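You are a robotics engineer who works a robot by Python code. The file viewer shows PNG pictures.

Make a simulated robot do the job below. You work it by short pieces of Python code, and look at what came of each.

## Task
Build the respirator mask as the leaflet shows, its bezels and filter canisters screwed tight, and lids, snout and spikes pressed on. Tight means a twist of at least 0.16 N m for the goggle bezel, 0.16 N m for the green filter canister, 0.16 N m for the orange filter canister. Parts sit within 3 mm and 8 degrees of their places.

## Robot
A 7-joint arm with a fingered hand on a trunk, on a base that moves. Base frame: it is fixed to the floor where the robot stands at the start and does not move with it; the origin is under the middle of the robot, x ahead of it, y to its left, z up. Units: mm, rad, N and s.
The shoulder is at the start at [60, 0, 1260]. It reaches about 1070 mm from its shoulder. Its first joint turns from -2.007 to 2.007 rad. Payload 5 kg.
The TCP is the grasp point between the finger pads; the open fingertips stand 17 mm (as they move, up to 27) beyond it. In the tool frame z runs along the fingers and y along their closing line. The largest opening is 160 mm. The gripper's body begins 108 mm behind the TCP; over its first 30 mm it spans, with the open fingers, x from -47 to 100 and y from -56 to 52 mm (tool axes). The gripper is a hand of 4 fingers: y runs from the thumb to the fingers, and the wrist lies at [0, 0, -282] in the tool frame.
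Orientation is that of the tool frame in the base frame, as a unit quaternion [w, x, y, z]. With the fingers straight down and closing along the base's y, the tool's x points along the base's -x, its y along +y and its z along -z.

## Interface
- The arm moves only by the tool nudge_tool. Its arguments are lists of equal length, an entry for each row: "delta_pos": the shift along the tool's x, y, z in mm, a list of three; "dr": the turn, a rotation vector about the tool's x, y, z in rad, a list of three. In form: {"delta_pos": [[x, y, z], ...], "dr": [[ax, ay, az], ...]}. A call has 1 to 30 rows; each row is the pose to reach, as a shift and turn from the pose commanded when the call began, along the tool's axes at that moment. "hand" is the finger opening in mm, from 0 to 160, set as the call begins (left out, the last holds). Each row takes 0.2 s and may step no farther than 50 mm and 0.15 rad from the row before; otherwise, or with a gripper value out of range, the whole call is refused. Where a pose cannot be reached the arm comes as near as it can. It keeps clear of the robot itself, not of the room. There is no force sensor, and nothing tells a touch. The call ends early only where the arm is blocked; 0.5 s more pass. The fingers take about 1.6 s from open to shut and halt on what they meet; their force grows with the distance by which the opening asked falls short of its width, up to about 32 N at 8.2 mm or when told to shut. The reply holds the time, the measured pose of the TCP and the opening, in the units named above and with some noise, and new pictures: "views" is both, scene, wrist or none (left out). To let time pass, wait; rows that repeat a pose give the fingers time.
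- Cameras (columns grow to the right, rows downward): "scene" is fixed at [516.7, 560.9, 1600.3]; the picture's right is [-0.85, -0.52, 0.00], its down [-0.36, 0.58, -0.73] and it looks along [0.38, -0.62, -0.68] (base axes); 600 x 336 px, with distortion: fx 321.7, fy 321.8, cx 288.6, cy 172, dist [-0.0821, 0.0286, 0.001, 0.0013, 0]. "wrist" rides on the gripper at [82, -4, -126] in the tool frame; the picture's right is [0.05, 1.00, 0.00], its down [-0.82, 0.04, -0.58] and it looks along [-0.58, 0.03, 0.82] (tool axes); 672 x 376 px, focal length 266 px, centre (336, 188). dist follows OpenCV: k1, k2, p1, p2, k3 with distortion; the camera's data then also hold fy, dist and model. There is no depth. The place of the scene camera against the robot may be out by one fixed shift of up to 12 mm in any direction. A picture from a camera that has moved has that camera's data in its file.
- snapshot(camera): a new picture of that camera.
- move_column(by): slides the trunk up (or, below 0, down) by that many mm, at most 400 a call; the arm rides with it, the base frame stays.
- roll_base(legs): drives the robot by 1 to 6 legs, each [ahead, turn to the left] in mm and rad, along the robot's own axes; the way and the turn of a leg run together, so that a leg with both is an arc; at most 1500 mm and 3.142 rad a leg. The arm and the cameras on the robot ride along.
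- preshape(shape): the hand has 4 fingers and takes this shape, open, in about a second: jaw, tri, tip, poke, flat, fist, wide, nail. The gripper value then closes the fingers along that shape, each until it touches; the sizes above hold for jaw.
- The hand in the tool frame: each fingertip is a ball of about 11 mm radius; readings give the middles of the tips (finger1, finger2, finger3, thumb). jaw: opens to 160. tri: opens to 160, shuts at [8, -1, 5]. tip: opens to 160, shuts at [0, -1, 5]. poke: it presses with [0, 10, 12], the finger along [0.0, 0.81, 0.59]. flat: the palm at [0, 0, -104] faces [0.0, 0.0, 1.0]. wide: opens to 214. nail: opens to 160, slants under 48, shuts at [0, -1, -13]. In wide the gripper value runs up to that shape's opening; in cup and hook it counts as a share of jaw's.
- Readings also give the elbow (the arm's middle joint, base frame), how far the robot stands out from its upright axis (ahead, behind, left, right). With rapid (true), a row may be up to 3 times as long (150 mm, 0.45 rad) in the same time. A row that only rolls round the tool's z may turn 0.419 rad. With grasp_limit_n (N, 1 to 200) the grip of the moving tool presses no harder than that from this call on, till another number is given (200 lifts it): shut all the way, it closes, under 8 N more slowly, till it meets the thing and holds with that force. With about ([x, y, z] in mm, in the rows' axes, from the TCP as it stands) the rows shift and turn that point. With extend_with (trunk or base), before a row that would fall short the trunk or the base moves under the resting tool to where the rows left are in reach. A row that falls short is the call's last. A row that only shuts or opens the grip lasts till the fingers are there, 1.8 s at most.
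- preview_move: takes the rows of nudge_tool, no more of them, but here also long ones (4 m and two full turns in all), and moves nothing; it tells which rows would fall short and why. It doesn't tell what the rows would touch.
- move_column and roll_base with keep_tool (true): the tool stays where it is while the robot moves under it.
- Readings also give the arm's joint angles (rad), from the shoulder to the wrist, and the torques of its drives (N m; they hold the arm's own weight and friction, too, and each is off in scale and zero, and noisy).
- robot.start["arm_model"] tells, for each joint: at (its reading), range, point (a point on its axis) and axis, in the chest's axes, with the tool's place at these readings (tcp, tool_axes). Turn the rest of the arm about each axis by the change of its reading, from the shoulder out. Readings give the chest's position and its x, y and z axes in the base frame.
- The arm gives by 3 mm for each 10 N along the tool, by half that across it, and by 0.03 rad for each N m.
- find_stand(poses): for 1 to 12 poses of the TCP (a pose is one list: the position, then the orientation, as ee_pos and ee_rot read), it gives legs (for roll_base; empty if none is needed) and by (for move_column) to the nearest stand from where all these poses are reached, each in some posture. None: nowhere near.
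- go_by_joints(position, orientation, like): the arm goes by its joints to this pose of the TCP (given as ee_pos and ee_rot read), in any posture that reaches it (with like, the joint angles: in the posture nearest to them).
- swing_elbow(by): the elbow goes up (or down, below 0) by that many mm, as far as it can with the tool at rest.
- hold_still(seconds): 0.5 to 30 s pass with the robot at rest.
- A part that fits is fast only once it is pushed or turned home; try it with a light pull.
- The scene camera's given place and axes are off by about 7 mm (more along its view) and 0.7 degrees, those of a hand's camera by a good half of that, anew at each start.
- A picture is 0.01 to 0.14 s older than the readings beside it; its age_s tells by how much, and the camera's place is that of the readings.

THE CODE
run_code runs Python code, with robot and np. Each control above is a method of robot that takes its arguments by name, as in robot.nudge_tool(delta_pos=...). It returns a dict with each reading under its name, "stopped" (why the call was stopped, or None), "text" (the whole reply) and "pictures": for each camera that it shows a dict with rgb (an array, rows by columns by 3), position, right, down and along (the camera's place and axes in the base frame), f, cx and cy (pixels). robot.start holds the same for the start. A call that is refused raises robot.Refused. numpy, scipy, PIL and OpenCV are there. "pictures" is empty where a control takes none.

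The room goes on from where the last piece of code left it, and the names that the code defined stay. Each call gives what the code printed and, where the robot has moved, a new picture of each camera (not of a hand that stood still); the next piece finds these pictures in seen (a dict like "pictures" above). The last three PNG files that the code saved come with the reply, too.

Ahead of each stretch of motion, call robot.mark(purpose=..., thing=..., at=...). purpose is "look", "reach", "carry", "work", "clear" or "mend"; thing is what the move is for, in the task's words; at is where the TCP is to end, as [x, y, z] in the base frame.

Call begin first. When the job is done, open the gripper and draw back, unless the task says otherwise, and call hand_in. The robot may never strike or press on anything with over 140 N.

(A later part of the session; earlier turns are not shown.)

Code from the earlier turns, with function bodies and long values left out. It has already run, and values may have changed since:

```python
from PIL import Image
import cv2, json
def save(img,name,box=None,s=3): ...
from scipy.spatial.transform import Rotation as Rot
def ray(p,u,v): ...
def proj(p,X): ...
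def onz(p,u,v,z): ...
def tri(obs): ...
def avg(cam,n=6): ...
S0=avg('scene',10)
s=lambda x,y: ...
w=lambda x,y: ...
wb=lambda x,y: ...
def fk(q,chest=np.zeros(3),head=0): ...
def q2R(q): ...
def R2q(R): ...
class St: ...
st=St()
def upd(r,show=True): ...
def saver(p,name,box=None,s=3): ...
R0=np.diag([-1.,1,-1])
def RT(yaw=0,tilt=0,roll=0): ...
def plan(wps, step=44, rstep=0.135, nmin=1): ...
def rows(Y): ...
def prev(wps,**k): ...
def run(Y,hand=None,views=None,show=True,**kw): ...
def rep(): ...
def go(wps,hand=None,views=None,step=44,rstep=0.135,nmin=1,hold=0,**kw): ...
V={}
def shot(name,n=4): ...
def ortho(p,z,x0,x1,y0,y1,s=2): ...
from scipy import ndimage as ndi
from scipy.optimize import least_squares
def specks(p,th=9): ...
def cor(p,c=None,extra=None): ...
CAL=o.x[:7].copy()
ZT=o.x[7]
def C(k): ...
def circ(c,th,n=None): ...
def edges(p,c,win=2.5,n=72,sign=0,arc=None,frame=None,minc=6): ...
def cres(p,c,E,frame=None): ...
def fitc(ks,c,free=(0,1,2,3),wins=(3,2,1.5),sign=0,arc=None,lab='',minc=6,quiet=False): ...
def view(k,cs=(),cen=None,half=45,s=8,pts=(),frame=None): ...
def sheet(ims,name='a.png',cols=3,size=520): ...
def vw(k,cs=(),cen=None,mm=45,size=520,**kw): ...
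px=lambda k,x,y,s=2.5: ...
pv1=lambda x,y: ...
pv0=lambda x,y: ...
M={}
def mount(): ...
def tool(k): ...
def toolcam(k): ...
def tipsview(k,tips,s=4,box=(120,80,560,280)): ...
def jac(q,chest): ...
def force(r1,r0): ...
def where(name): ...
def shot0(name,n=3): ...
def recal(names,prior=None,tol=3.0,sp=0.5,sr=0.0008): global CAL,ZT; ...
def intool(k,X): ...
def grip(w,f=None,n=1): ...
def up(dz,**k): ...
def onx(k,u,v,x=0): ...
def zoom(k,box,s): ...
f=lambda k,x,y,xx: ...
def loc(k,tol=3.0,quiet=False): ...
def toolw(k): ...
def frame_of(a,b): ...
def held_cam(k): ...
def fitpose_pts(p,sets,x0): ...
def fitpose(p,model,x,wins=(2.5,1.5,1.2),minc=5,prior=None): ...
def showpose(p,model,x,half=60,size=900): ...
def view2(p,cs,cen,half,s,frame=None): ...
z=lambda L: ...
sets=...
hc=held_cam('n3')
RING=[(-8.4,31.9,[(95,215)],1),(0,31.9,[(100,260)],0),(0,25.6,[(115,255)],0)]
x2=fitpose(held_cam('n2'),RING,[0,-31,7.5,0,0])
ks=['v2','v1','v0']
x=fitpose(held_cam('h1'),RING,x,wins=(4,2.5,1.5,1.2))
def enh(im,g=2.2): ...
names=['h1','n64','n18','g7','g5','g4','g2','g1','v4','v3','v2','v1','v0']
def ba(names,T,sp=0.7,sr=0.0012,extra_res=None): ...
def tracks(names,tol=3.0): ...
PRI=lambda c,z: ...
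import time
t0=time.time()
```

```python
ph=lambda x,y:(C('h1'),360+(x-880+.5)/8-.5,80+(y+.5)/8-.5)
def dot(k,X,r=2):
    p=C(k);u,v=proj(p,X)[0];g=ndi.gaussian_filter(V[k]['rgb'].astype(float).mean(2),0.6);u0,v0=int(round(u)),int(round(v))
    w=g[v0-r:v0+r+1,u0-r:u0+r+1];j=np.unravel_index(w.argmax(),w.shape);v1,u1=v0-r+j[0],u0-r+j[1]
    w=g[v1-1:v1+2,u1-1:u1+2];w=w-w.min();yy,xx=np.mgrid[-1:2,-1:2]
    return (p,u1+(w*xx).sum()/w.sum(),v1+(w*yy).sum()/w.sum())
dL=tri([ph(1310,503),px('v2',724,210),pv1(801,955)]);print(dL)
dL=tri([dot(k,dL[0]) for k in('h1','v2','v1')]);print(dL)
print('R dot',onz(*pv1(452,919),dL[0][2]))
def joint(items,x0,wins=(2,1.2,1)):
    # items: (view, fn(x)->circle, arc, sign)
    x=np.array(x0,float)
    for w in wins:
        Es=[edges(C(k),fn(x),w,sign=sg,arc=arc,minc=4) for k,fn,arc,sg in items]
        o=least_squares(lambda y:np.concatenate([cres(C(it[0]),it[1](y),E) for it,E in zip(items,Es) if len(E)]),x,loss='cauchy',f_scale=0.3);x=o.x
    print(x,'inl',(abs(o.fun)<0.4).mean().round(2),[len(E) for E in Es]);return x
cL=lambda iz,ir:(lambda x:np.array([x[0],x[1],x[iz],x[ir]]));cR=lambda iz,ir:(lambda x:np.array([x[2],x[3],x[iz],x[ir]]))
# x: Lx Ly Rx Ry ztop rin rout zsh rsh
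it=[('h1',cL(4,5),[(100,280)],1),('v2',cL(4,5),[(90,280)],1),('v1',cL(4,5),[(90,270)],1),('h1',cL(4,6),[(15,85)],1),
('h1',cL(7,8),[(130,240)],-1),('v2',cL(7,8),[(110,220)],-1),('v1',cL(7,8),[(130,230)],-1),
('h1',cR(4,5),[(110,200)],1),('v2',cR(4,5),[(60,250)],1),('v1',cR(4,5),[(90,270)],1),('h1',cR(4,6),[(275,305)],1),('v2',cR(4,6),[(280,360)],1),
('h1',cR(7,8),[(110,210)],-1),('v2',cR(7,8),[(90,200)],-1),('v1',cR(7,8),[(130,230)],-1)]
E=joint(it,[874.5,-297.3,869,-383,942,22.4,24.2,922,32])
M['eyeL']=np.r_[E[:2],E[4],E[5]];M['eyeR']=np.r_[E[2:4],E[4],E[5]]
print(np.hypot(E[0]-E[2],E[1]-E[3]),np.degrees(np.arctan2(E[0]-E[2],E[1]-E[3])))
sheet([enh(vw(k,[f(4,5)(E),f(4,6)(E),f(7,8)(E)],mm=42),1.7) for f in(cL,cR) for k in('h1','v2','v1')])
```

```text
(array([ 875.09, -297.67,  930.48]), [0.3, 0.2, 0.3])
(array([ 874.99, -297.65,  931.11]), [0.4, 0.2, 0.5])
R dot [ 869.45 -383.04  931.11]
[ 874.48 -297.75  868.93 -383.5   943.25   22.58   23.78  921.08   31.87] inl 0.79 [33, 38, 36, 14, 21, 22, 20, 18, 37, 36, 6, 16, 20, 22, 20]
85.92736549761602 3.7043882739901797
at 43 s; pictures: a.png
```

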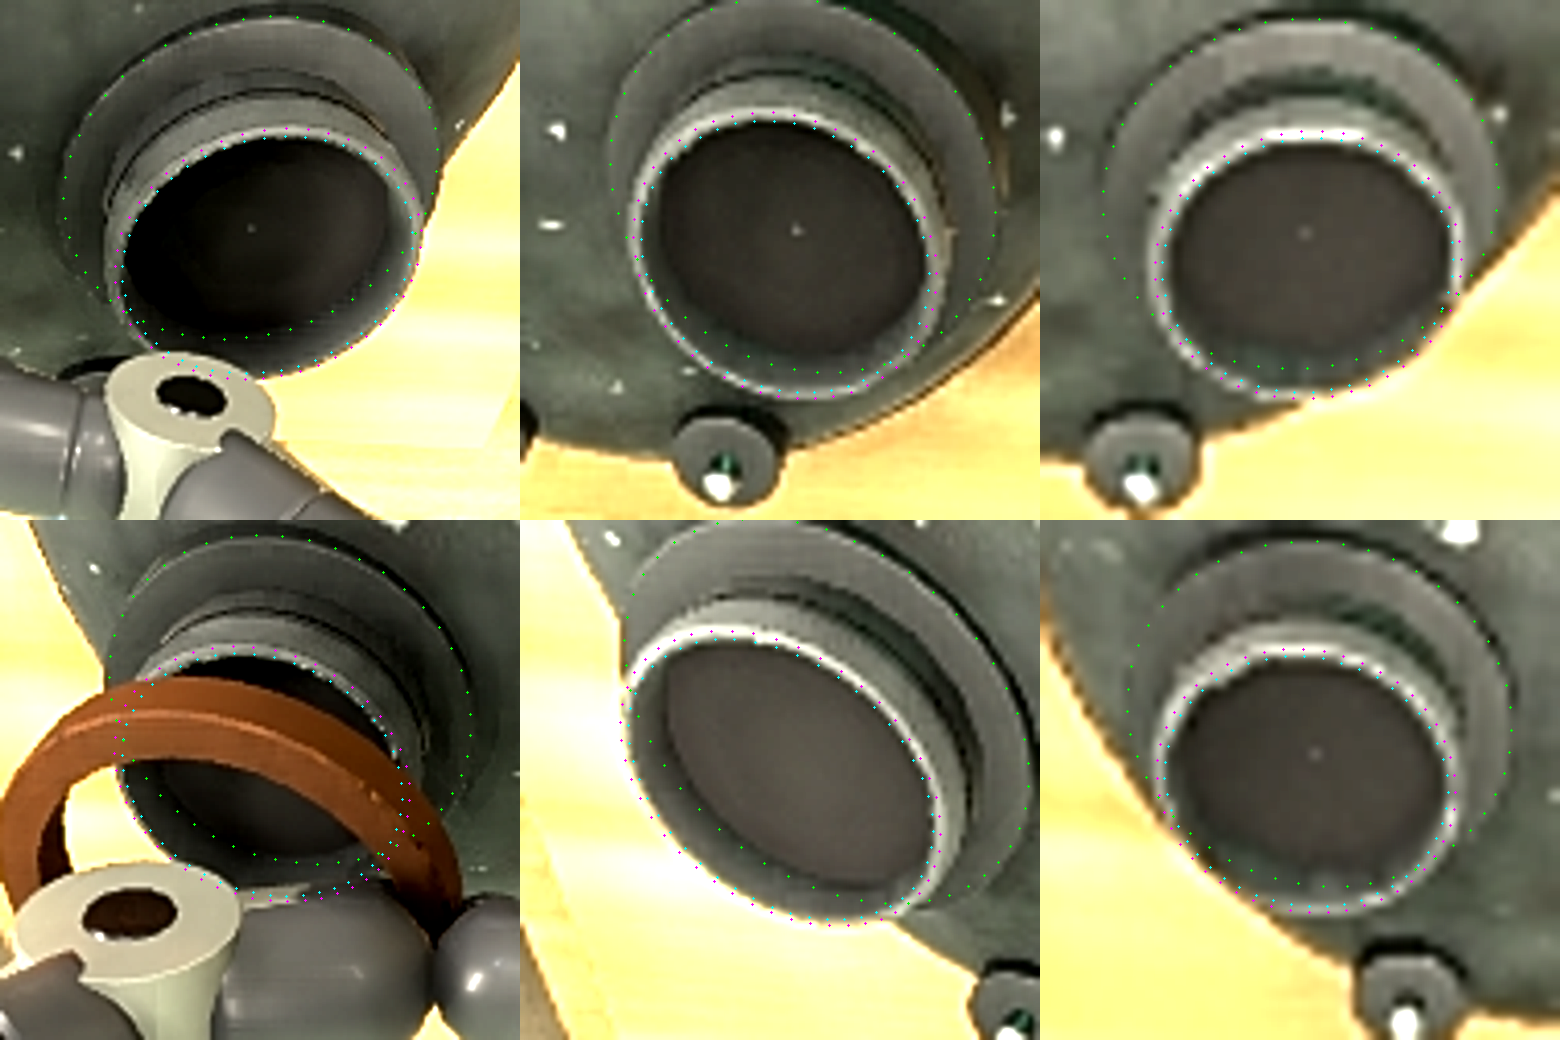

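```python
M['eyeL'][:2]=[874.7,-297.7];M['eyeR'][:2]=[869.15,-383.45]
e=toolw('h1')[0]-V['h1']['cp'];Rerr=toolw('h1')[1]@V['h1']['cR'].T
F=frame_of(x[3],x[4]);cb=x[:3]-8.4*F[:,2]+[0.2,0,0]
ang=(-6,7,-4);Rw=Rerr@RT(*ang)@R0
print('ring normal',Rw@F[:,2],'bottom centre off',Rw@cb)
t=M['eyeR'][:3]+[0,0.5,0]-Rw@cb;t[2]=944.6;t=t-e;print(t)
r0=st.r
go([((t[0],t[1],958),ang),(t,ang)],step=8)
p=where('h2');print(force(st.r,r0))
x=fitpose(held_cam('h2'),RING,x)
sheet([enh(showpose(held_cam('h2'),RING,x,75,800),1.6),enh(vw('h2',[M['eyeR'],M['eyeL']],cen=(M['eyeR'][:3]+M['eyeL'][:3])/2,mm=85,size=800),1.6)],cols=2,size=800)
```

```text
ring normal [-0.01 -0.07  1.  ] bottom centre off [ -1.42 -29.95  -3.08]
[ 871.45 -352.67  945.3 ]
t 44.4 cmd [ 871.45 -352.67  945.3 ] [-6.  7. -4.] err [-2.15 -1.23  0.1 ] rerr [-0.21  0.25 -0.21] w 0.1 q [ 0.94  0.76  0.37  1.81 -0.67  0.6  -1.86]
h2 tool [ 869.9  -353.08  944.36] err [-1.55 -0.41 -0.94] rerr [-0.26  0.24 -0.13] w 0.1 tips [[-0.4, 7.5, -11.6], [0.3, -14.3, -13.0]] tau [-0.64, -26.91, 2.48, -7.99, -0.11, -0.21, 0.05]
(array([-0.44,  0.8 ,  1.65]), array([-0.02, -1.49,  0.2 ,  1.31,  0.07, -0.03,  0.01]))
pose [  1.7  -30.75   4.96] [6.62 4.32] n [4, 37, 34] inl 0.88 sd [0.18 0.13 0.57 0.36 0.6 ]
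at 44 s; pictures: scene, wrist, a.png
```

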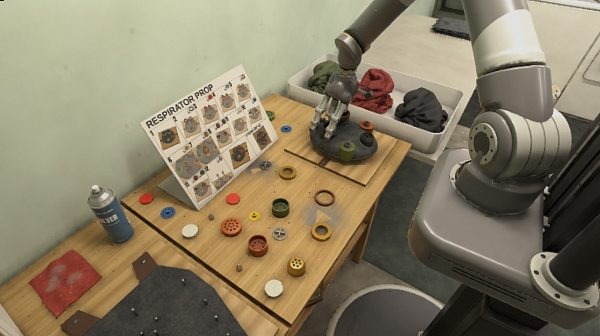

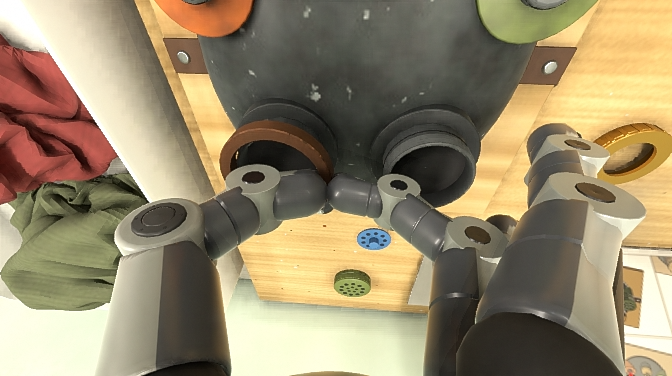

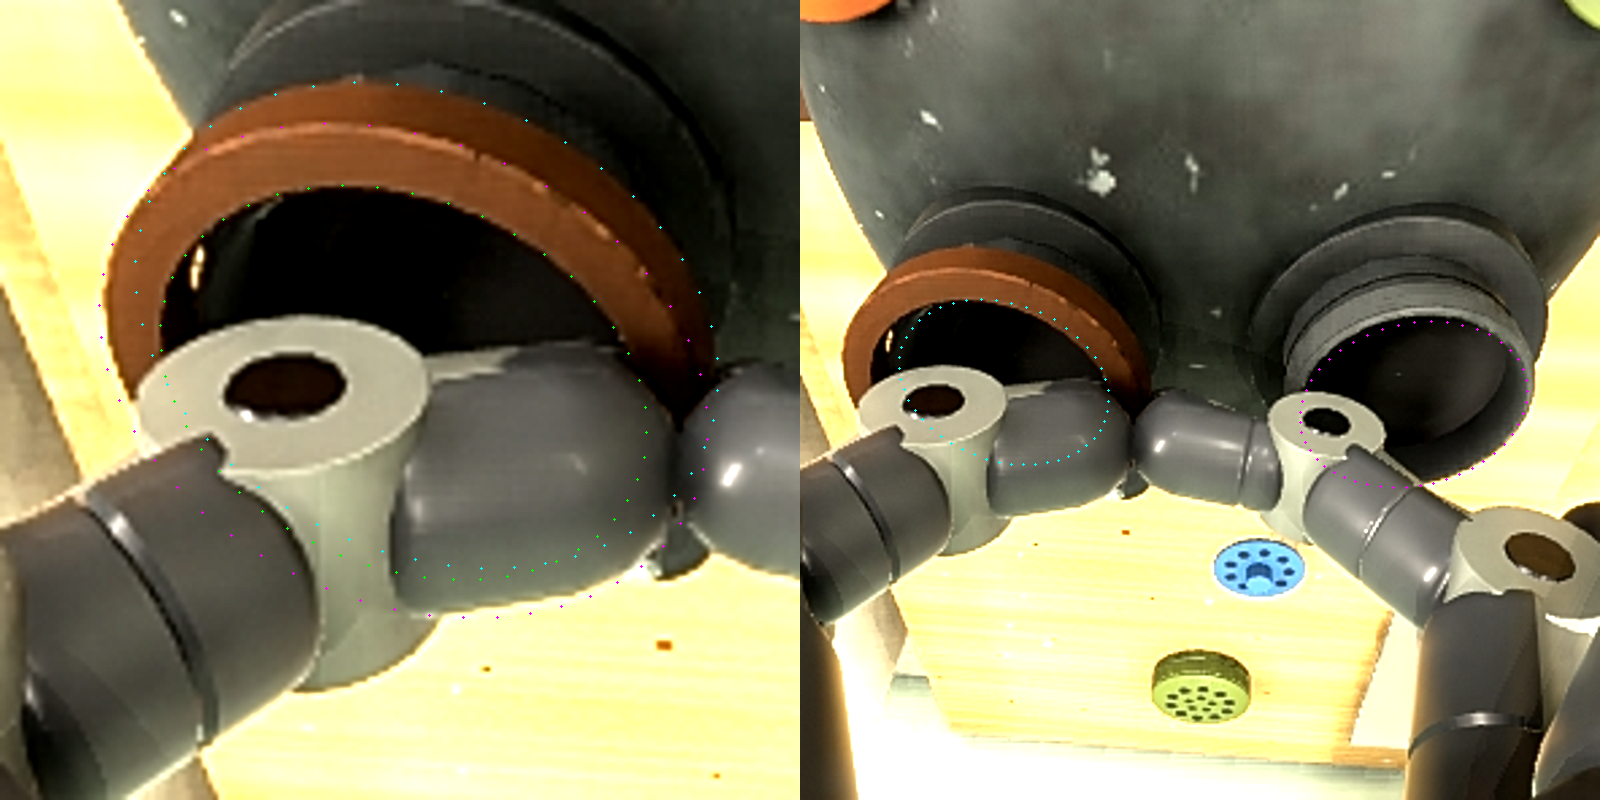

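```python
robot.mark(purpose='clear',thing='first goggle gasket ring',at=[871,-345,985])
grip(18)
p=where('h3')
go([((868,-340,985),(-6,3,-2))],step=25)
p=where('h4')
sheet([enh(vw(k,[np.r_[M['eyeR'][:2],929.6,31.9],M['eyeR']],mm=55,size=800),1.5) for k in('h3','h4')],cols=2,size=800)
```

```text
grip t 45.9 w 17.7 tips [[0.1, 19.2, -11.8], [-0.5, -21.9, -14.2]]
h3 tool [ 869.74 -353.12  944.7 ] err [-1.71 -0.45 -0.6 ] rerr [-0.28  0.22 -0.12] w 17.7 tips [[0.1, 19.2, -11.8], [-0.5, -21.9, -14.2]] tau [-0.6, -26.19, 2.66, -8.36, -0.05, -0.16, 0.03]
t 47.0 cmd [ 868. -340.  985.] [-6.  3. -2.] err [-2.5 -1.1 -0.3] rerr [-0.12  0.26 -0.26] w 17.9 q [ 0.96  0.71  0.42  1.78 -0.65  0.8  -1.97]
h4 tool [ 866.75 -340.03  983.8 ] err [-1.25 -0.03 -1.2 ] rerr [-0.17  0.1  -0.29] w 17.9 tips [[0.1, 19.2, -11.8], [-0.5, -21.9, -14.2]] tau [-0.91, -25.72, 2.72, -9.2, -0.14, 0.05, -0.04]
at 47 s; pictures: scene, wrist, a.png
```

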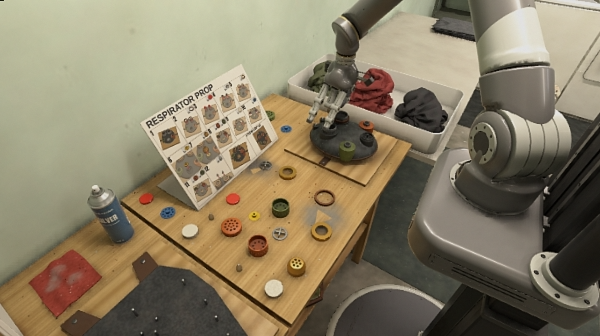

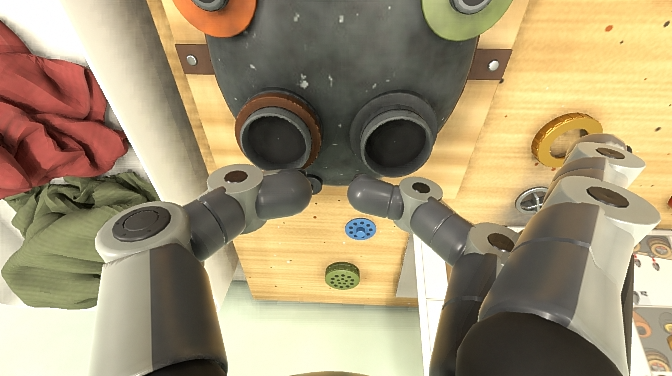

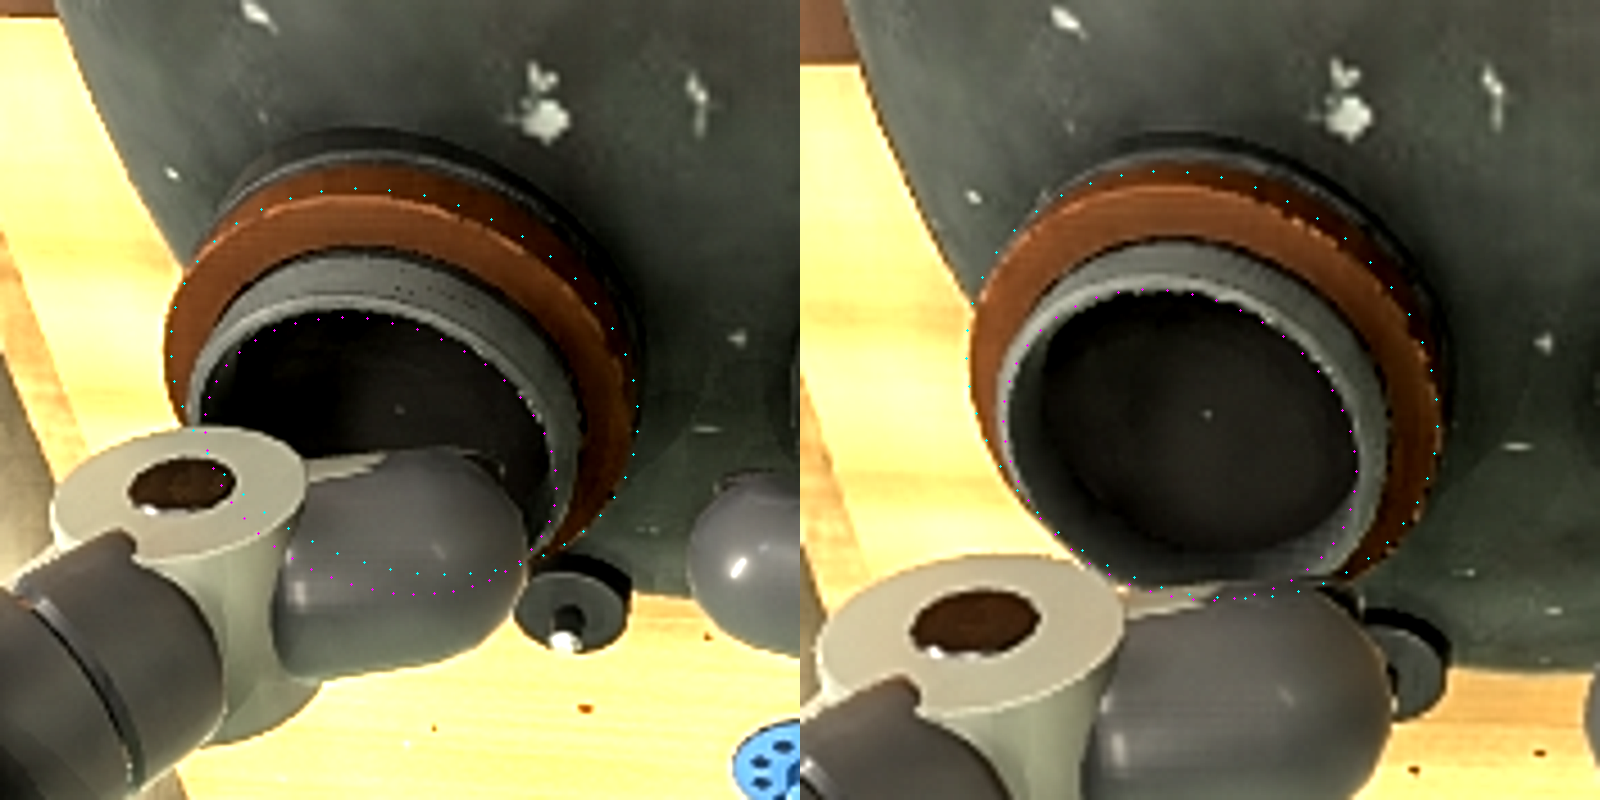

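```python
names=['h4','h2']+names
recal(names,PRI);loc('h3')
RED=(1,-0.5,-0.5)
a=fitc(['h3','h4'],[870,-383.5,930,31.9],free=(0,1,2),arc=[(110,250)],lab='outer top')
b=fitc(['h3','h4'],[*a[:3],25.6],free=(0,1,2),arc=[(100,260)],lab='inner top',sign=RED)
c=fitc(['h3','h4'],[*a[:2],a[2]-8.4,31.9],free=(2,),arc=[(120,220)],lab='outer bottom',sign=(-1,.5,.5))
d=fitc(['h3','h4'],[*M['eyeR'][:2],921,31.9],free=(2,),arc=[(130,210)],lab='shoulder',sign=-1,wins=(1.2,1))
print(tri([dot(k,[*M['eyeR'][:2],931]) for k in('h4','h3','v1')]),tri([dot(k,[*M['eyeL'][:2],931]) for k in('h4','h2','h1','v2','v1')]))
ra=fitc(['v1','v0'],[772,-82,849.4,25.6],free=(0,1),lab='ringA inner',arc=[(60,200)],wins=(5,3,2,1.5));ra2=fitc(['v1','v0'],[*ra[:3],31.9],free=(0,1),lab='ringA outer',arc=[(-40,130)],sign=1)
sheet([enh(vw(k,[a,b,c,d],mm=45),1.5) for k in('h3','h4')]+[vw(k,[ra,ra2]) for k in('v1','v0')],cols=2)
```

```text
rot deg [-0.44 -0.03 -0.19] shift [ 2.22  0.53 -1.59] f 0.0014 z 840.73 sd [0.05 0.04 0.05 0.67 1.04 0.96 0.14 0.63] med res 0.26 tracks 66
{'h4': 19, 'h2': 10, 'h1': 20, 'n64': 18, 'n18': 10, 'g7': 16, 'g5': 11, 'g4': 18, 'g2': 10, 'g1': 11, 'v4': 19, 'v3': 23, 'v2': 37, 'v1': 30, 'v0': 8}
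loc h3 13 [ 0.02 -0.03 -0.03] [0.84 0.21 0.06] med 0.49
outer top [ 869.94 -383.73  931.72   31.9 ] n [26, 27] inl 0.85 med 0.18
inner top [ 869.61 -383.65  932.91   25.6 ] n [30, 30] inl 0.95 med 0.12
outer bottom [ 869.94 -383.73  924.1    31.9 ] n [20, 20] inl 1.0 med 0.11
shoulder [ 869.15 -383.45  921.22   31.9 ] n [16, 16] inl 0.81 med 0.27
(array([ 868.85, -383.17,  932.47]), [0.1, 0.2, 0.3]) (array([ 875.18, -297.79,  930.75]), [0.1, 0.2, 0.3, 0.2, 0.5])
ringA inner [764.38 -78.1  849.4   25.6 ] n [24, 23] inl 0.53 med 0.42
ringA outer [766.04 -76.93 849.4   31.9 ] n [27, 29] inl 0.59 med 0.35
at 47 s; pictures: a.png
```

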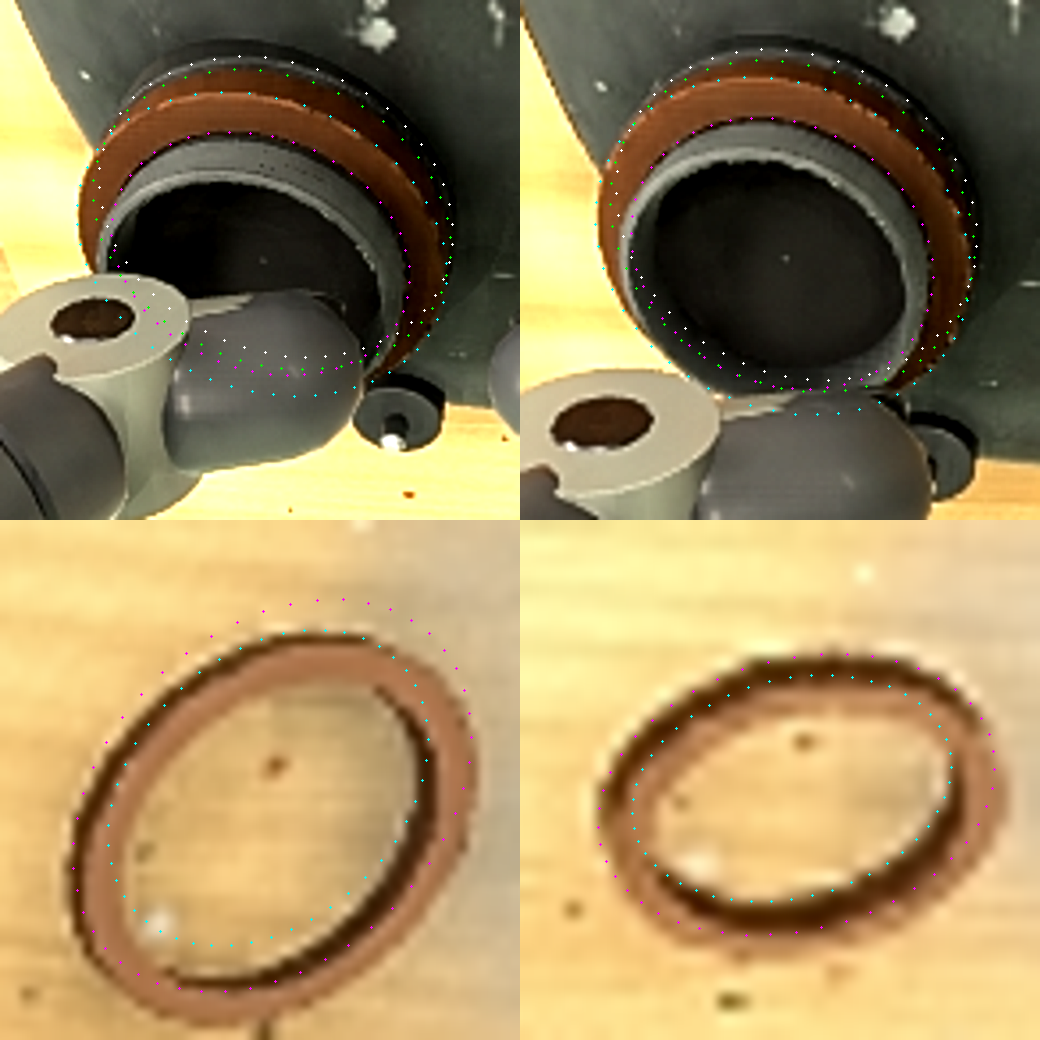

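```python
def grid(im,x1,y1,s,stepmm=50):
    im=im.copy()
    for x in np.arange(np.floor(x1/stepmm)*stepmm,x1-im.shape[0]/s,-stepmm):
        r=int((x1-x)*s);cv2.line(im,(0,r),(im.shape[1],r),(0,90,255),1);cv2.putText(im,str(int(x)),(2,r-3),0,0.5,(0,0,255),1)
    for y in np.arange(np.floor(y1/stepmm)*stepmm,y1-im.shape[1]/s,-stepmm):
        c=int((y1-y)*s);cv2.line(im,(c,0),(c,im.shape[0]),(0,90,255),1);cv2.putText(im,str(int(y)),(c+2,14),0,0.5,(0,0,255),1)
    return im
# correct the scene camera against the map
pairs=[(s(644,632)[1:],(952.3,-0.5,849)),(s(940,340)[1:],(874.7,-297.7,943)),(s(994,290)[1:],(869.1,-383.5,943))]
for n,a_,k,uv,zz in [('ringA',(921,664),'v1',(410+368/5,20+339/5),849),('bezelA',(907,811),'v1',(410+790/5,20+210/5),853),('grilleA',(720,828),'v1',(410+790/5,20+491/5),843),('valve',(604,748),'v4',(1183/2.5,192/2.5),842),('lens',(509,667),'v3',(457,82),848),('blueR',(748,356),'v2',(728/2.5,404/2.5),843),('bezelB',(755,544),'v4',(481/2.5,195/2.5),853),('leafBR',(712,399),'v3',(141.5,98.5),842),('leafBL',(352,720),'v3',(512,131),842),('tableBR',(692,197),'v2',(518/2.5,555/2.5),840.7)]:
    X=onz(C(k),uv[0]-.5,uv[1]-.5,zz);print(n,X);pairs.append((s(*a_)[1:],X))
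def scam(x,p=None):
    p=S0 if p is None else p
    q=dict(p);Re=Rot.from_rotvec(x[:3]).as_matrix()
    for n in('right','down','along'): q[n]=Re@p[n]
    q['position']=p['position']+x[3:6];return q
o=least_squares(lambda x:np.r_[x[:3]/0.015,x[3:]/12,(proj(scam(x),np.array([b for a,b in pairs]))-np.array([a for a,b in pairs])).ravel()/0.4],np.zeros(6),loss='soft_l1')
SX=o.x;print(np.degrees(SX[:3]),SX[3:],(o.fun[6:]*0.4).round(1))
SC=scam(SX)
Image.fromarray(grid(ortho(SC,846,640,1340,-560,400,1.7),1340,400,1.7)).save('a.png')
Image.fromarray(grid(ortho(C('v1'),846,640,1000,-200,320,3),1000,320,3)).save('b.png')
```

```text
ringA [770.3  -73.96 849.  ]
bezelA [721.18  48.   853.  ]
grilleA [818.51 111.27 843.  ]
valve [916.51  96.27 842.  ]
lens [1007.95   76.7   848.  ]
blueR [1061.76 -320.98  843.  ]
bezelB [ 925.02 -106.8   853.  ]
leafBR [1055.67 -252.23  842.  ]
leafBL [1072.99  173.42  842.  ]
tableBR [1264.97 -529.94  840.7 ]
[ 0.55  0.44 -0.23] [  1.96  -4.66 -10.84] [-0.1 -1.   0.2  0.2 -0.   0.   0.3 -0.6 -0.4  0.2 -0.3 -0.5  0.3 -0.3  0.9  0.1  0.4  0.1  0.   1.   0.2  0.4 -0.8  1.6 -1.  -0.5]
at 47 s; pictures: a.png, b.png
```

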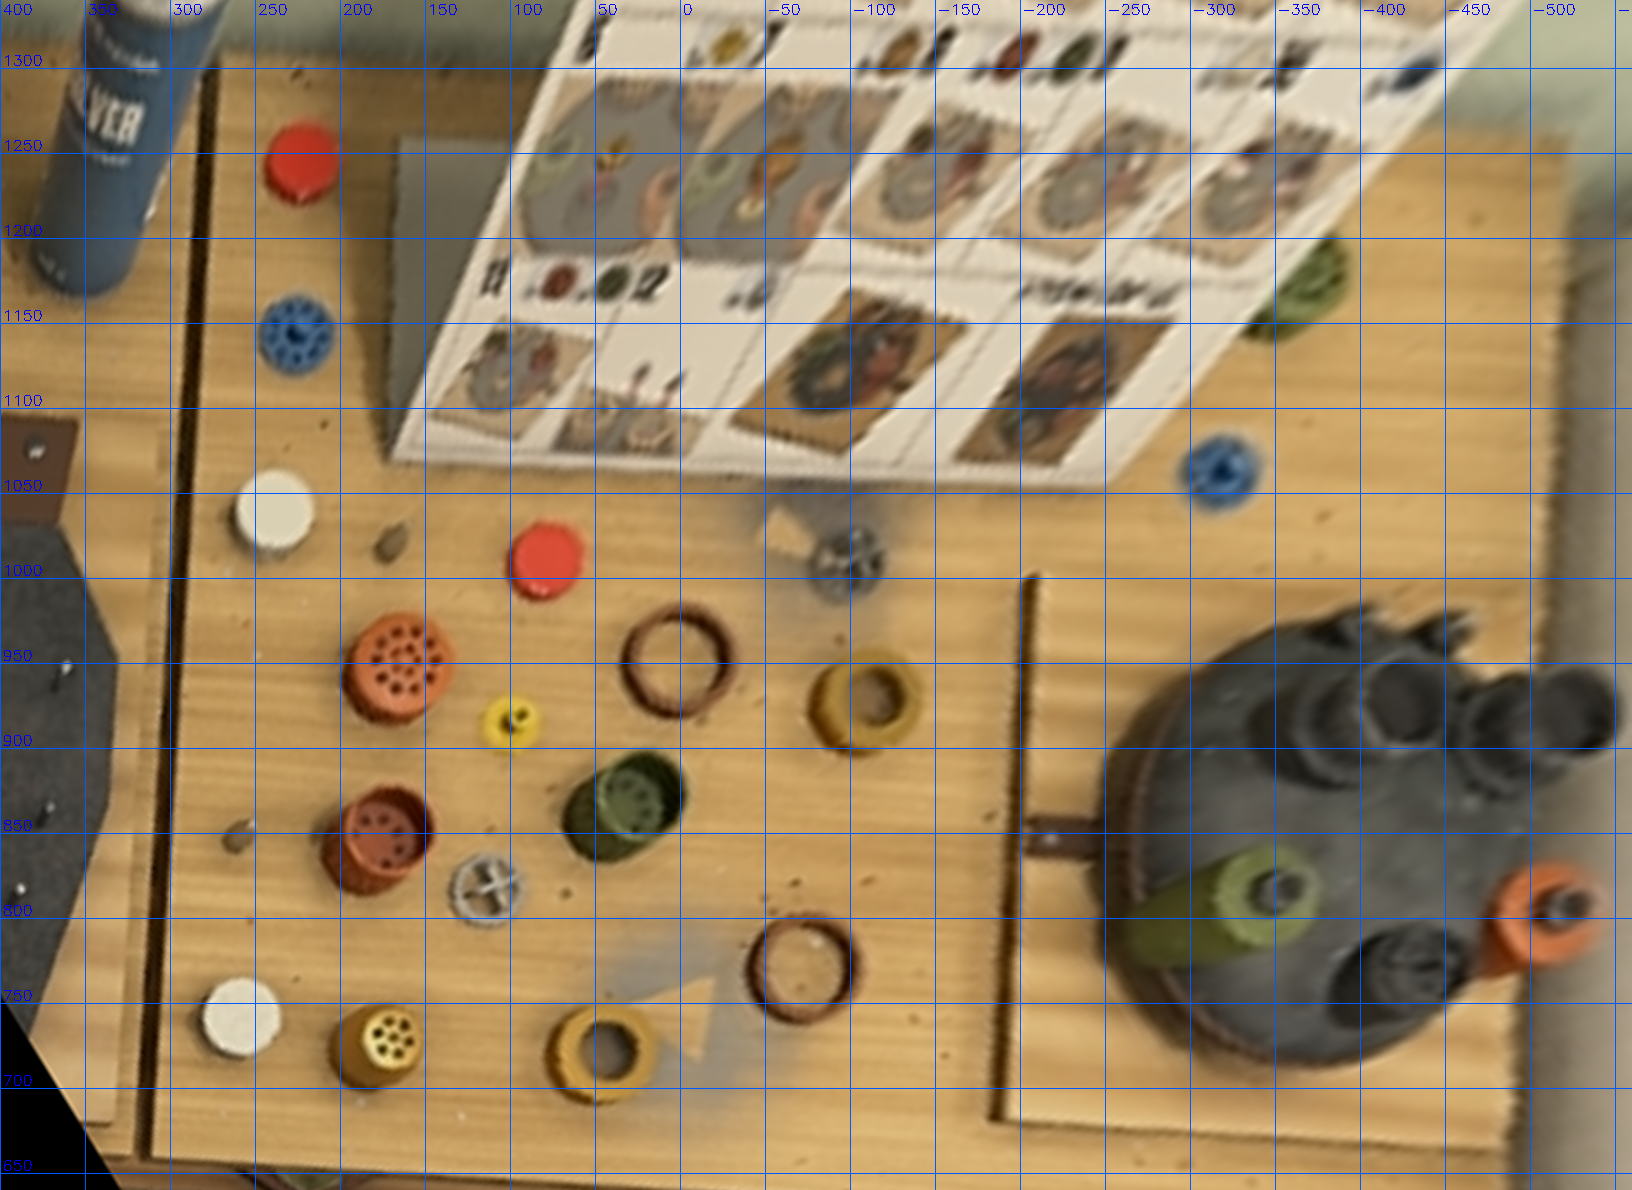

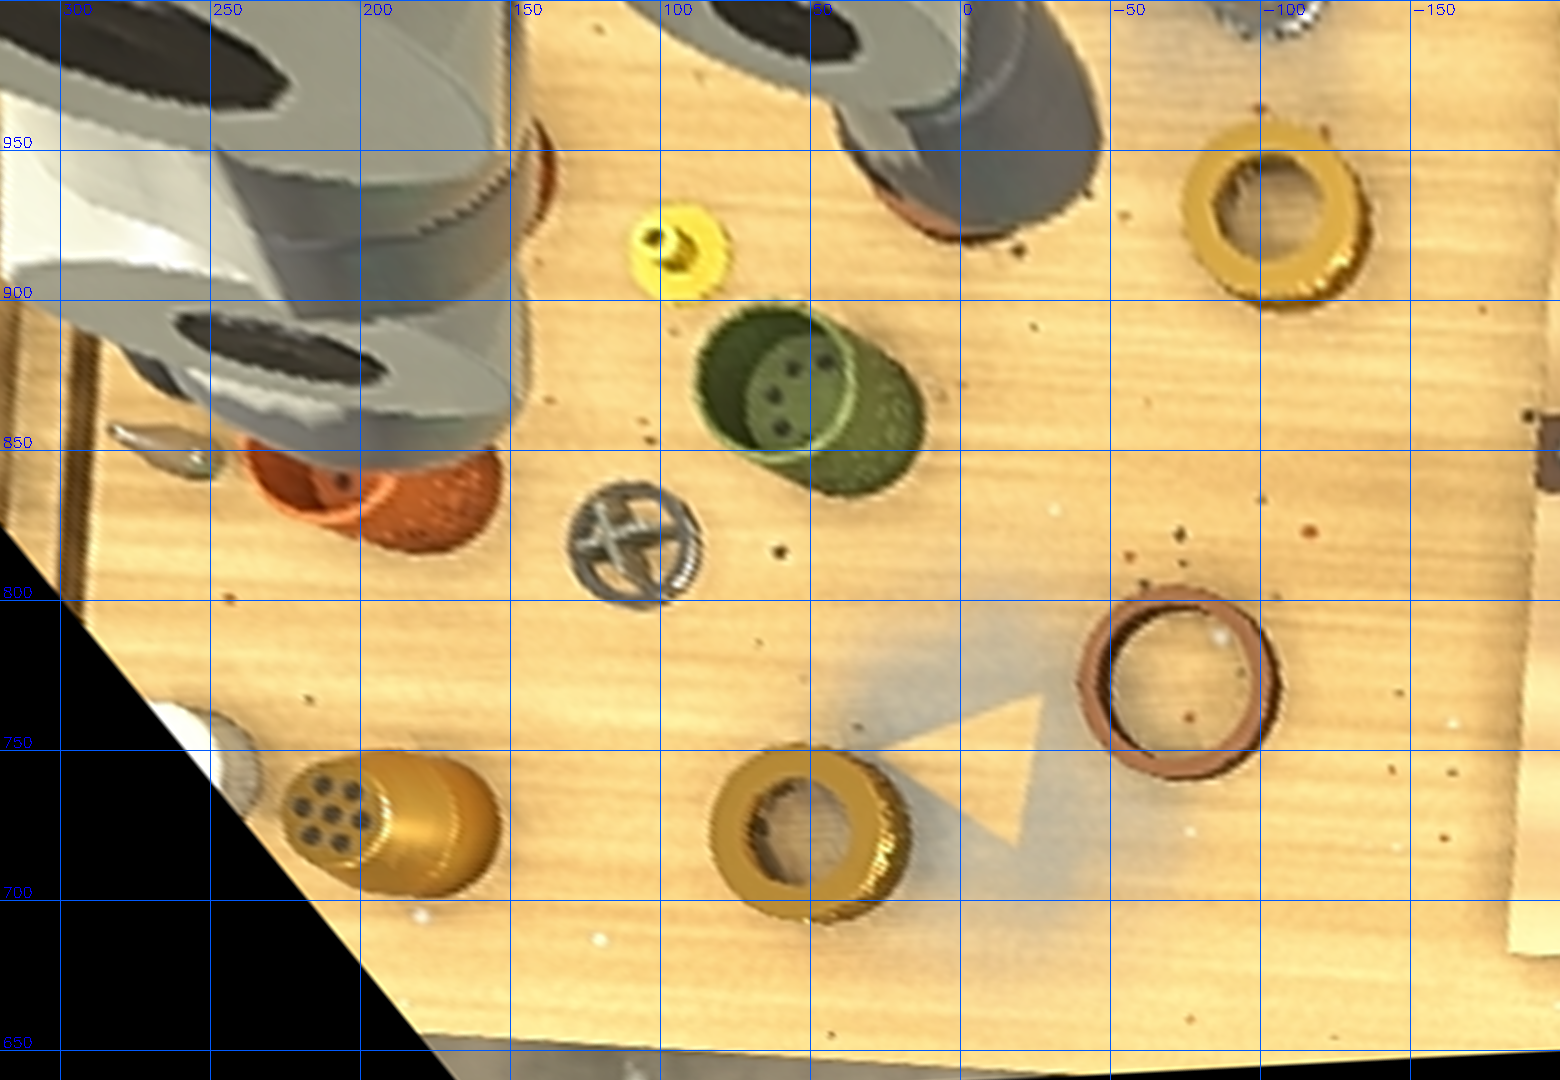

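```python
robot.mark(purpose='reach',thing='second goggle gasket ring, by its wall',at=[776,-43,842])
go([((815,-170,965),(-7,1,0)),((776,-42,878),(-7,0,0))],grasp_limit_n=200)
p=where('a1');names=['a1']+names;recal(names,PRI)
ra=fitc(['a1'],[772,-73.5,849.6,25.6],free=(0,1),lab='ringA inner',arc=[(100,260)],wins=(5,3,2,1.5));ra2=fitc(['a1'],[*ra[:2],841.5,31.85],free=(0,1),lab='ringA outer bottom',arc=[(110,230)],sign=1)
print(toolw('a1')[0]-st.cp)
sheet([vw('a1',[ra,ra2])],cols=1)
```

```text
t 49.2 cmd [776. -42. 878.] [-7.  0.  0.] err [-0.9  0.4  0. ] rerr [-0.22  0.13 -0.34] w 17.9 q [ 0.27  0.67  0.17  2.32 -0.66  0.23 -1.04]
a1 tool [776.8  -41.5  877.62] err [ 0.8   0.5  -0.38] rerr [-0.27  0.08 -0.47] w 17.9 tips [[0.1, 19.2, -11.8], [-0.5, -21.9, -14.2]] tau [-0.53, -20.28, 0.23, -3.22, -0.08, -0.05, 0.04]
rot deg [-0.44 -0.04 -0.18] shift [ 2.18  0.5  -1.48] f 0.0016 z 840.72 sd [0.05 0.04 0.05 0.67 1.03 0.95 0.14 0.63] med res 0.24 tracks 72
{'a1': 24, 'h4': 20, 'h2': 10, 'h1': 21, 'n64': 18, 'n18': 10, 'g7': 16, 'g5': 11, 'g4': 18, 'g2': 10, 'g1': 11, 'v4': 19, 'v3': 24, 'v2': 39, 'v1': 33, 'v0': 8}
ringA inner [772.15 -73.12 849.6   25.6 ] n [27] inl 0.96 med 0.08
ringA outer bottom [772.16 -73.14 841.5   31.85] n [24] inl 1.0 med 0.06
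[ 0.11  0.42 -0.58]
at 49 s; pictures: scene, wrist, a.png
```

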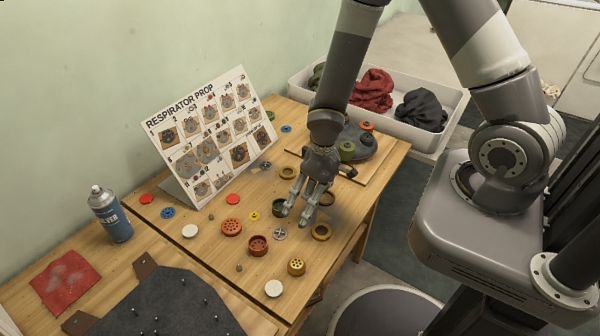

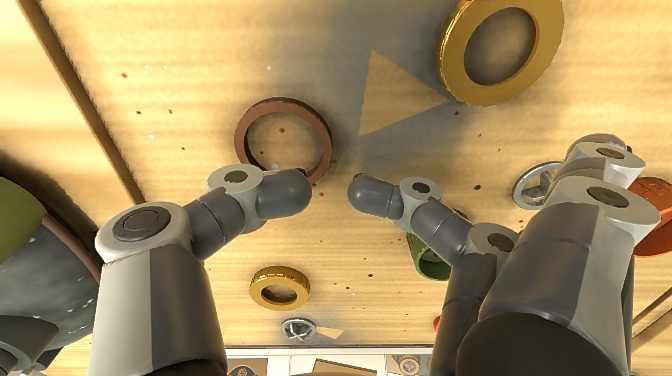

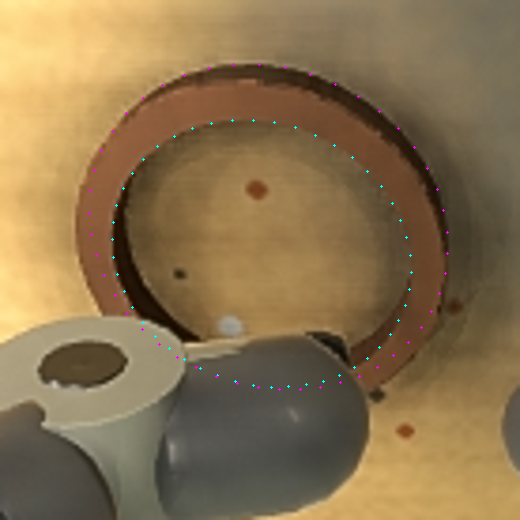

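```python
def errs(k): return toolw(k)[0]-V[k]['cp'],toolw(k)[1]@V[k]['cR'].T
e,Re=errs('a1');ang=(-7,0,0);Rw=Re@RT(*ang)@R0
t=np.r_[ra[:2],841.8]-Rw@np.array([0.5,-31,0]);t[2]=841.8;t-=e;print(t)
r0=st.r
go([((t[0],t[1],856),ang),(t,ang)],step=12)
p=where('a2');print(force(st.r,r0))
x=fitpose(held_cam('a2'),RING,[0.5,-31,8,0,0])
if np.hypot(x[0]-0.5,x[1]+31)<2.5:
    grip(0,5,n=3)
    robot.mark(purpose='carry',thing='second goggle gasket ring',at=[877,-267,945])
    up(28,step=9)
    p=where('a3')
    x=fitpose(held_cam('a3'),RING,[1,-31,4,0.11,0.03],wins=(5,3,2,1.5,1.2))
    sheet([showpose(held_cam('a3'),RING,x,75,800)],cols=1,size=800)
```

```text
[775.58 -42.74 842.38]
t 50.4 cmd [775.58 -42.74 842.38] [-7.  0.  0.] err [-0.48 -1.66  0.92] rerr [-0.11  0.12 -0.34] w 17.9 q [ 0.2   0.77  0.09  2.29 -0.67  0.13 -0.98]
a2 tool [774.83 -44.02 842.91] err [-0.74 -1.27  0.54] rerr [-0.15  0.07 -0.4 ] w 17.9 tips [[0.1, 19.2, -11.8], [-0.5, -21.9, -14.2]] tau [-0.86, -22.36, -0.29, -2.38, 0.01, -0.07, 0.03]
(array([-0.68,  0.27,  5.6 ]), array([-0.33, -2.08, -0.52,  0.84,  0.09, -0.02, -0.01]))
pose [  0.66 -29.77   8.2 ] [ 0.36 -1.7 ] n [30, 40, 29] inl 0.87 sd [0.13 0.08 0.41 0.39 0.43]
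grip t 52.1 w 0.0 tips [[0.0, 9.1, -12.4], [-0.1, -13.4, -14.1]]
t 53.5 cmd [775.58 -42.74 870.38] [-7.  0.  0.] err [-1.08 -1.26 -0.08] rerr [-0.11  0.01 -0.45] w 0.0 q [ 0.26  0.69  0.15  2.32 -0.67  0.2  -1.02]
a3 tool [775.23 -42.38 869.63] err [-0.35  0.36 -0.75] rerr [-0.24  0.21 -0.44] w 0.0 tips [[0.0, 9.1, -12.4], [-0.1, -13.4, -14.1]] tau [-0.18, -21.21, 0.66, -3.21, 0.0, 0.08, -0.06]
pose [  1.87 -30.87   5.99] [2.96 2.79] n [30, 38, 34] inl 0.9 sd [0.14 0.09 0.44 0.34 0.43]
at 53 s; pictures: scene, wrist, a.png
```

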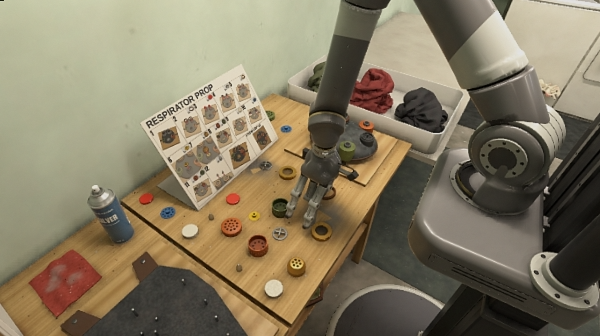

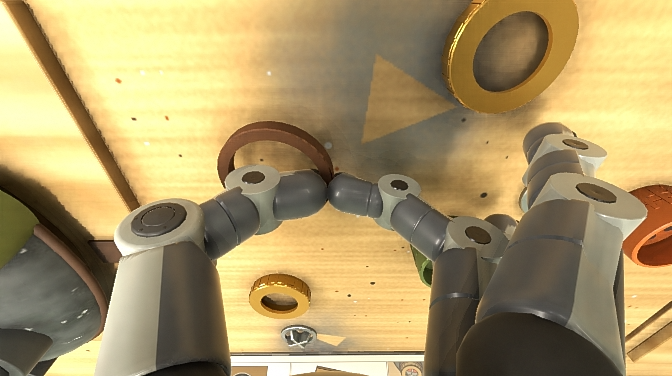

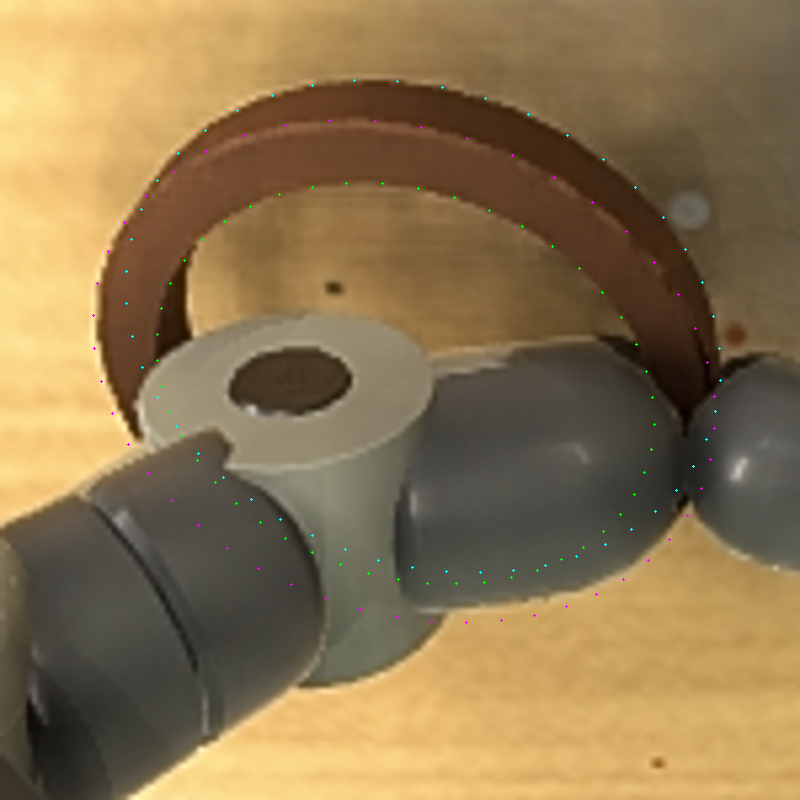

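```python
print(errs('h2')[0],errs('h4')[0])
ang=(-6,4,0)
go([((800,-100,935),(-7,1,0)),((860,-225,972),(-6,3,0)),((877.5,-266.5,964),ang)],step=38)
p=where('b1');loc('b1')
x=fitpose(held_cam('b1'),RING,x,wins=(3,2,1.5,1.2))
print(errs('b1')[0])
m=fitc(['b1'],[*M['eyeL'][:2],921.08,31.87],free=(0,1),arc=[(130,240)],sign=-1,lab='shoulder',wins=(2,1.2,1))
m2=fitc(['b1'],M['eyeL'],free=(0,1),arc=[(130,230)],sign=1,lab='rim',wins=(2,1.2,1))
sheet([enh(showpose(held_cam('b1'),RING,x,75,800),1.4),enh(vw('b1',[M['eyeL'],m],mm=55,size=800),1.6)],cols=2,size=800)
```

```text
[-0.58 -0.06 -0.81] [-1.5  -0.58 -1.12]
t 55.7 cmd [ 877.5 -266.5  964. ] [-6.  4.  0.] err [-1.9 -2.5 -0.1] rerr [ 0.23  0.31 -0.07] w 0.0 q [ 0.89  0.7   0.44  1.88 -0.63  0.69 -1.82]
b1 tool [ 876.45 -269.06  963.4 ] err [-1.05 -2.56 -0.6 ] rerr [ 0.11  0.14 -0.  ] w 0.0 tips [[0.4, 7.7, -11.6], [-0.1, -13.4, -14.1]] tau [-1.14, -25.21, 2.99, -7.97, -0.08, -0.08, 0.02]
loc b1 19 [0.07 0.02 0.02] [ 0.4   1.44 -0.41] med 0.3
pose [  1.83 -30.86   4.16] [7.82 5.29] n [19, 30, 35] inl 0.83 sd [0.18 0.12 0.6  0.37 0.6 ]
[-0.68 -0.94 -1.04]
shoulder [ 874.43 -298.16  921.08   31.87] n [22] inl 1.0 med 0.21
rim [ 873.65 -297.92  943.25   22.58] n [13] inl 0.77 med 0.25
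at 56 s; pictures: scene, wrist, a.png
```

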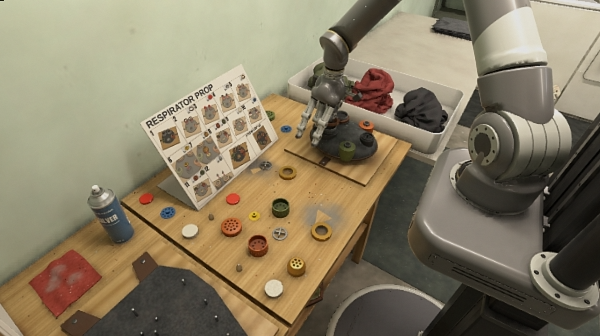

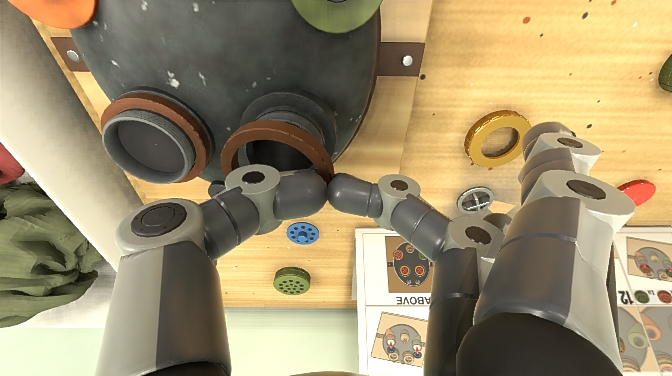

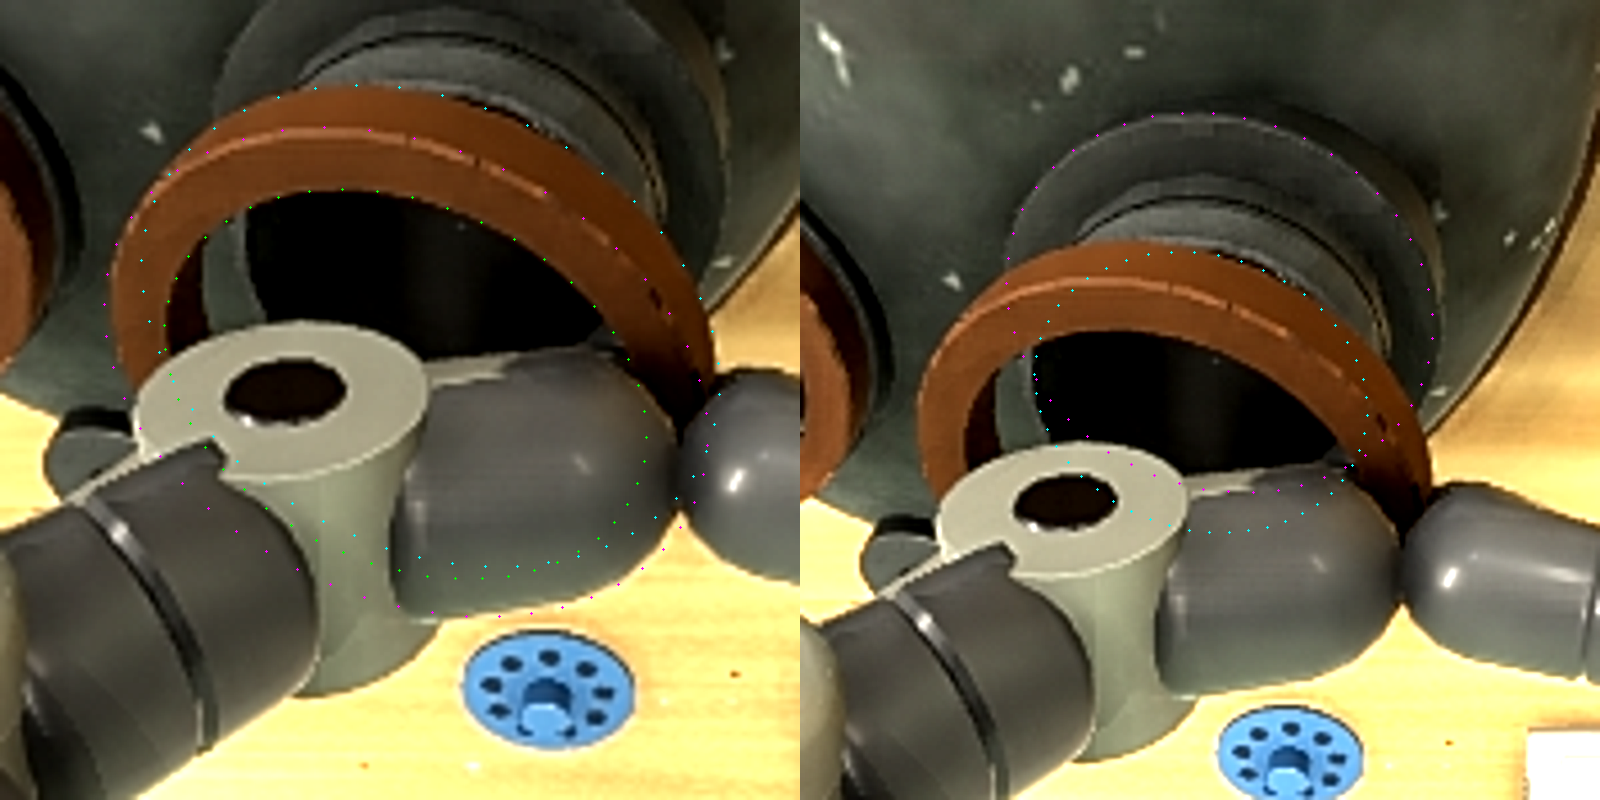

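```python
ang=(-6,7,-4);t=np.array([876.9,-266.4,945.5])
go([((t[0],t[1],954),ang),(t,ang)],step=8,rstep=0.04)
p=where('b2')
robot.mark(purpose='clear',thing='second goggle gasket ring',at=[880,-255,985])
grip(18)
p=where('b3');loc('b3')
a=fitc(['b3'],[*M['eyeL'][:2],931.7,31.9],free=(0,1,2),arc=[(110,250)],lab='outer top')
sheet([enh(vw(k,[np.r_[M['eyeL'][:2],931.7,31.9],M['eyeL']],mm=55,size=800),1.5) for k in('b2','b3')],cols=2,size=800)
```

```text
t 57.0 cmd [ 876.9 -266.4  945.5] [-6.  7. -4.] err [-1.7 -1.5  0.8] rerr [ 0.    0.01 -0.08] w 0.0 q [ 0.8   0.68  0.35  1.96 -0.69  0.52 -1.64]
b2 tool [ 876.95 -266.3   945.34] err [ 0.05  0.1  -0.16] rerr [ 0.17  0.06 -0.17] w 0.0 tips [[0.4, 7.7, -11.6], [-0.1, -13.4, -14.1]] tau [-0.83, -25.14, 2.15, -7.76, -0.1, -0.2, 0.05]
grip t 58.3 w 16.9 tips [[0.5, 19.4, -12.2], [-0.1, -20.9, -13.7]]
b3 tool [ 876.92 -266.25  945.91] err [0.02 0.15 0.41] rerr [ 0.16  0.02 -0.19] w 16.9 tips [[0.5, 19.4, -12.2], [-0.1, -20.9, -13.7]] tau [-0.58, -24.28, 2.11, -7.7, -0.07, -0.16, 0.01]
loc b3 14 [-0.07 -0.01  0.08] [-0.72 -0.45 -0.64] med 0.41
outer top [ 875.12 -298.97  931.04   31.9 ] n [27] inl 0.89 med 0.1
at 58 s; pictures: scene, wrist, a.png
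```

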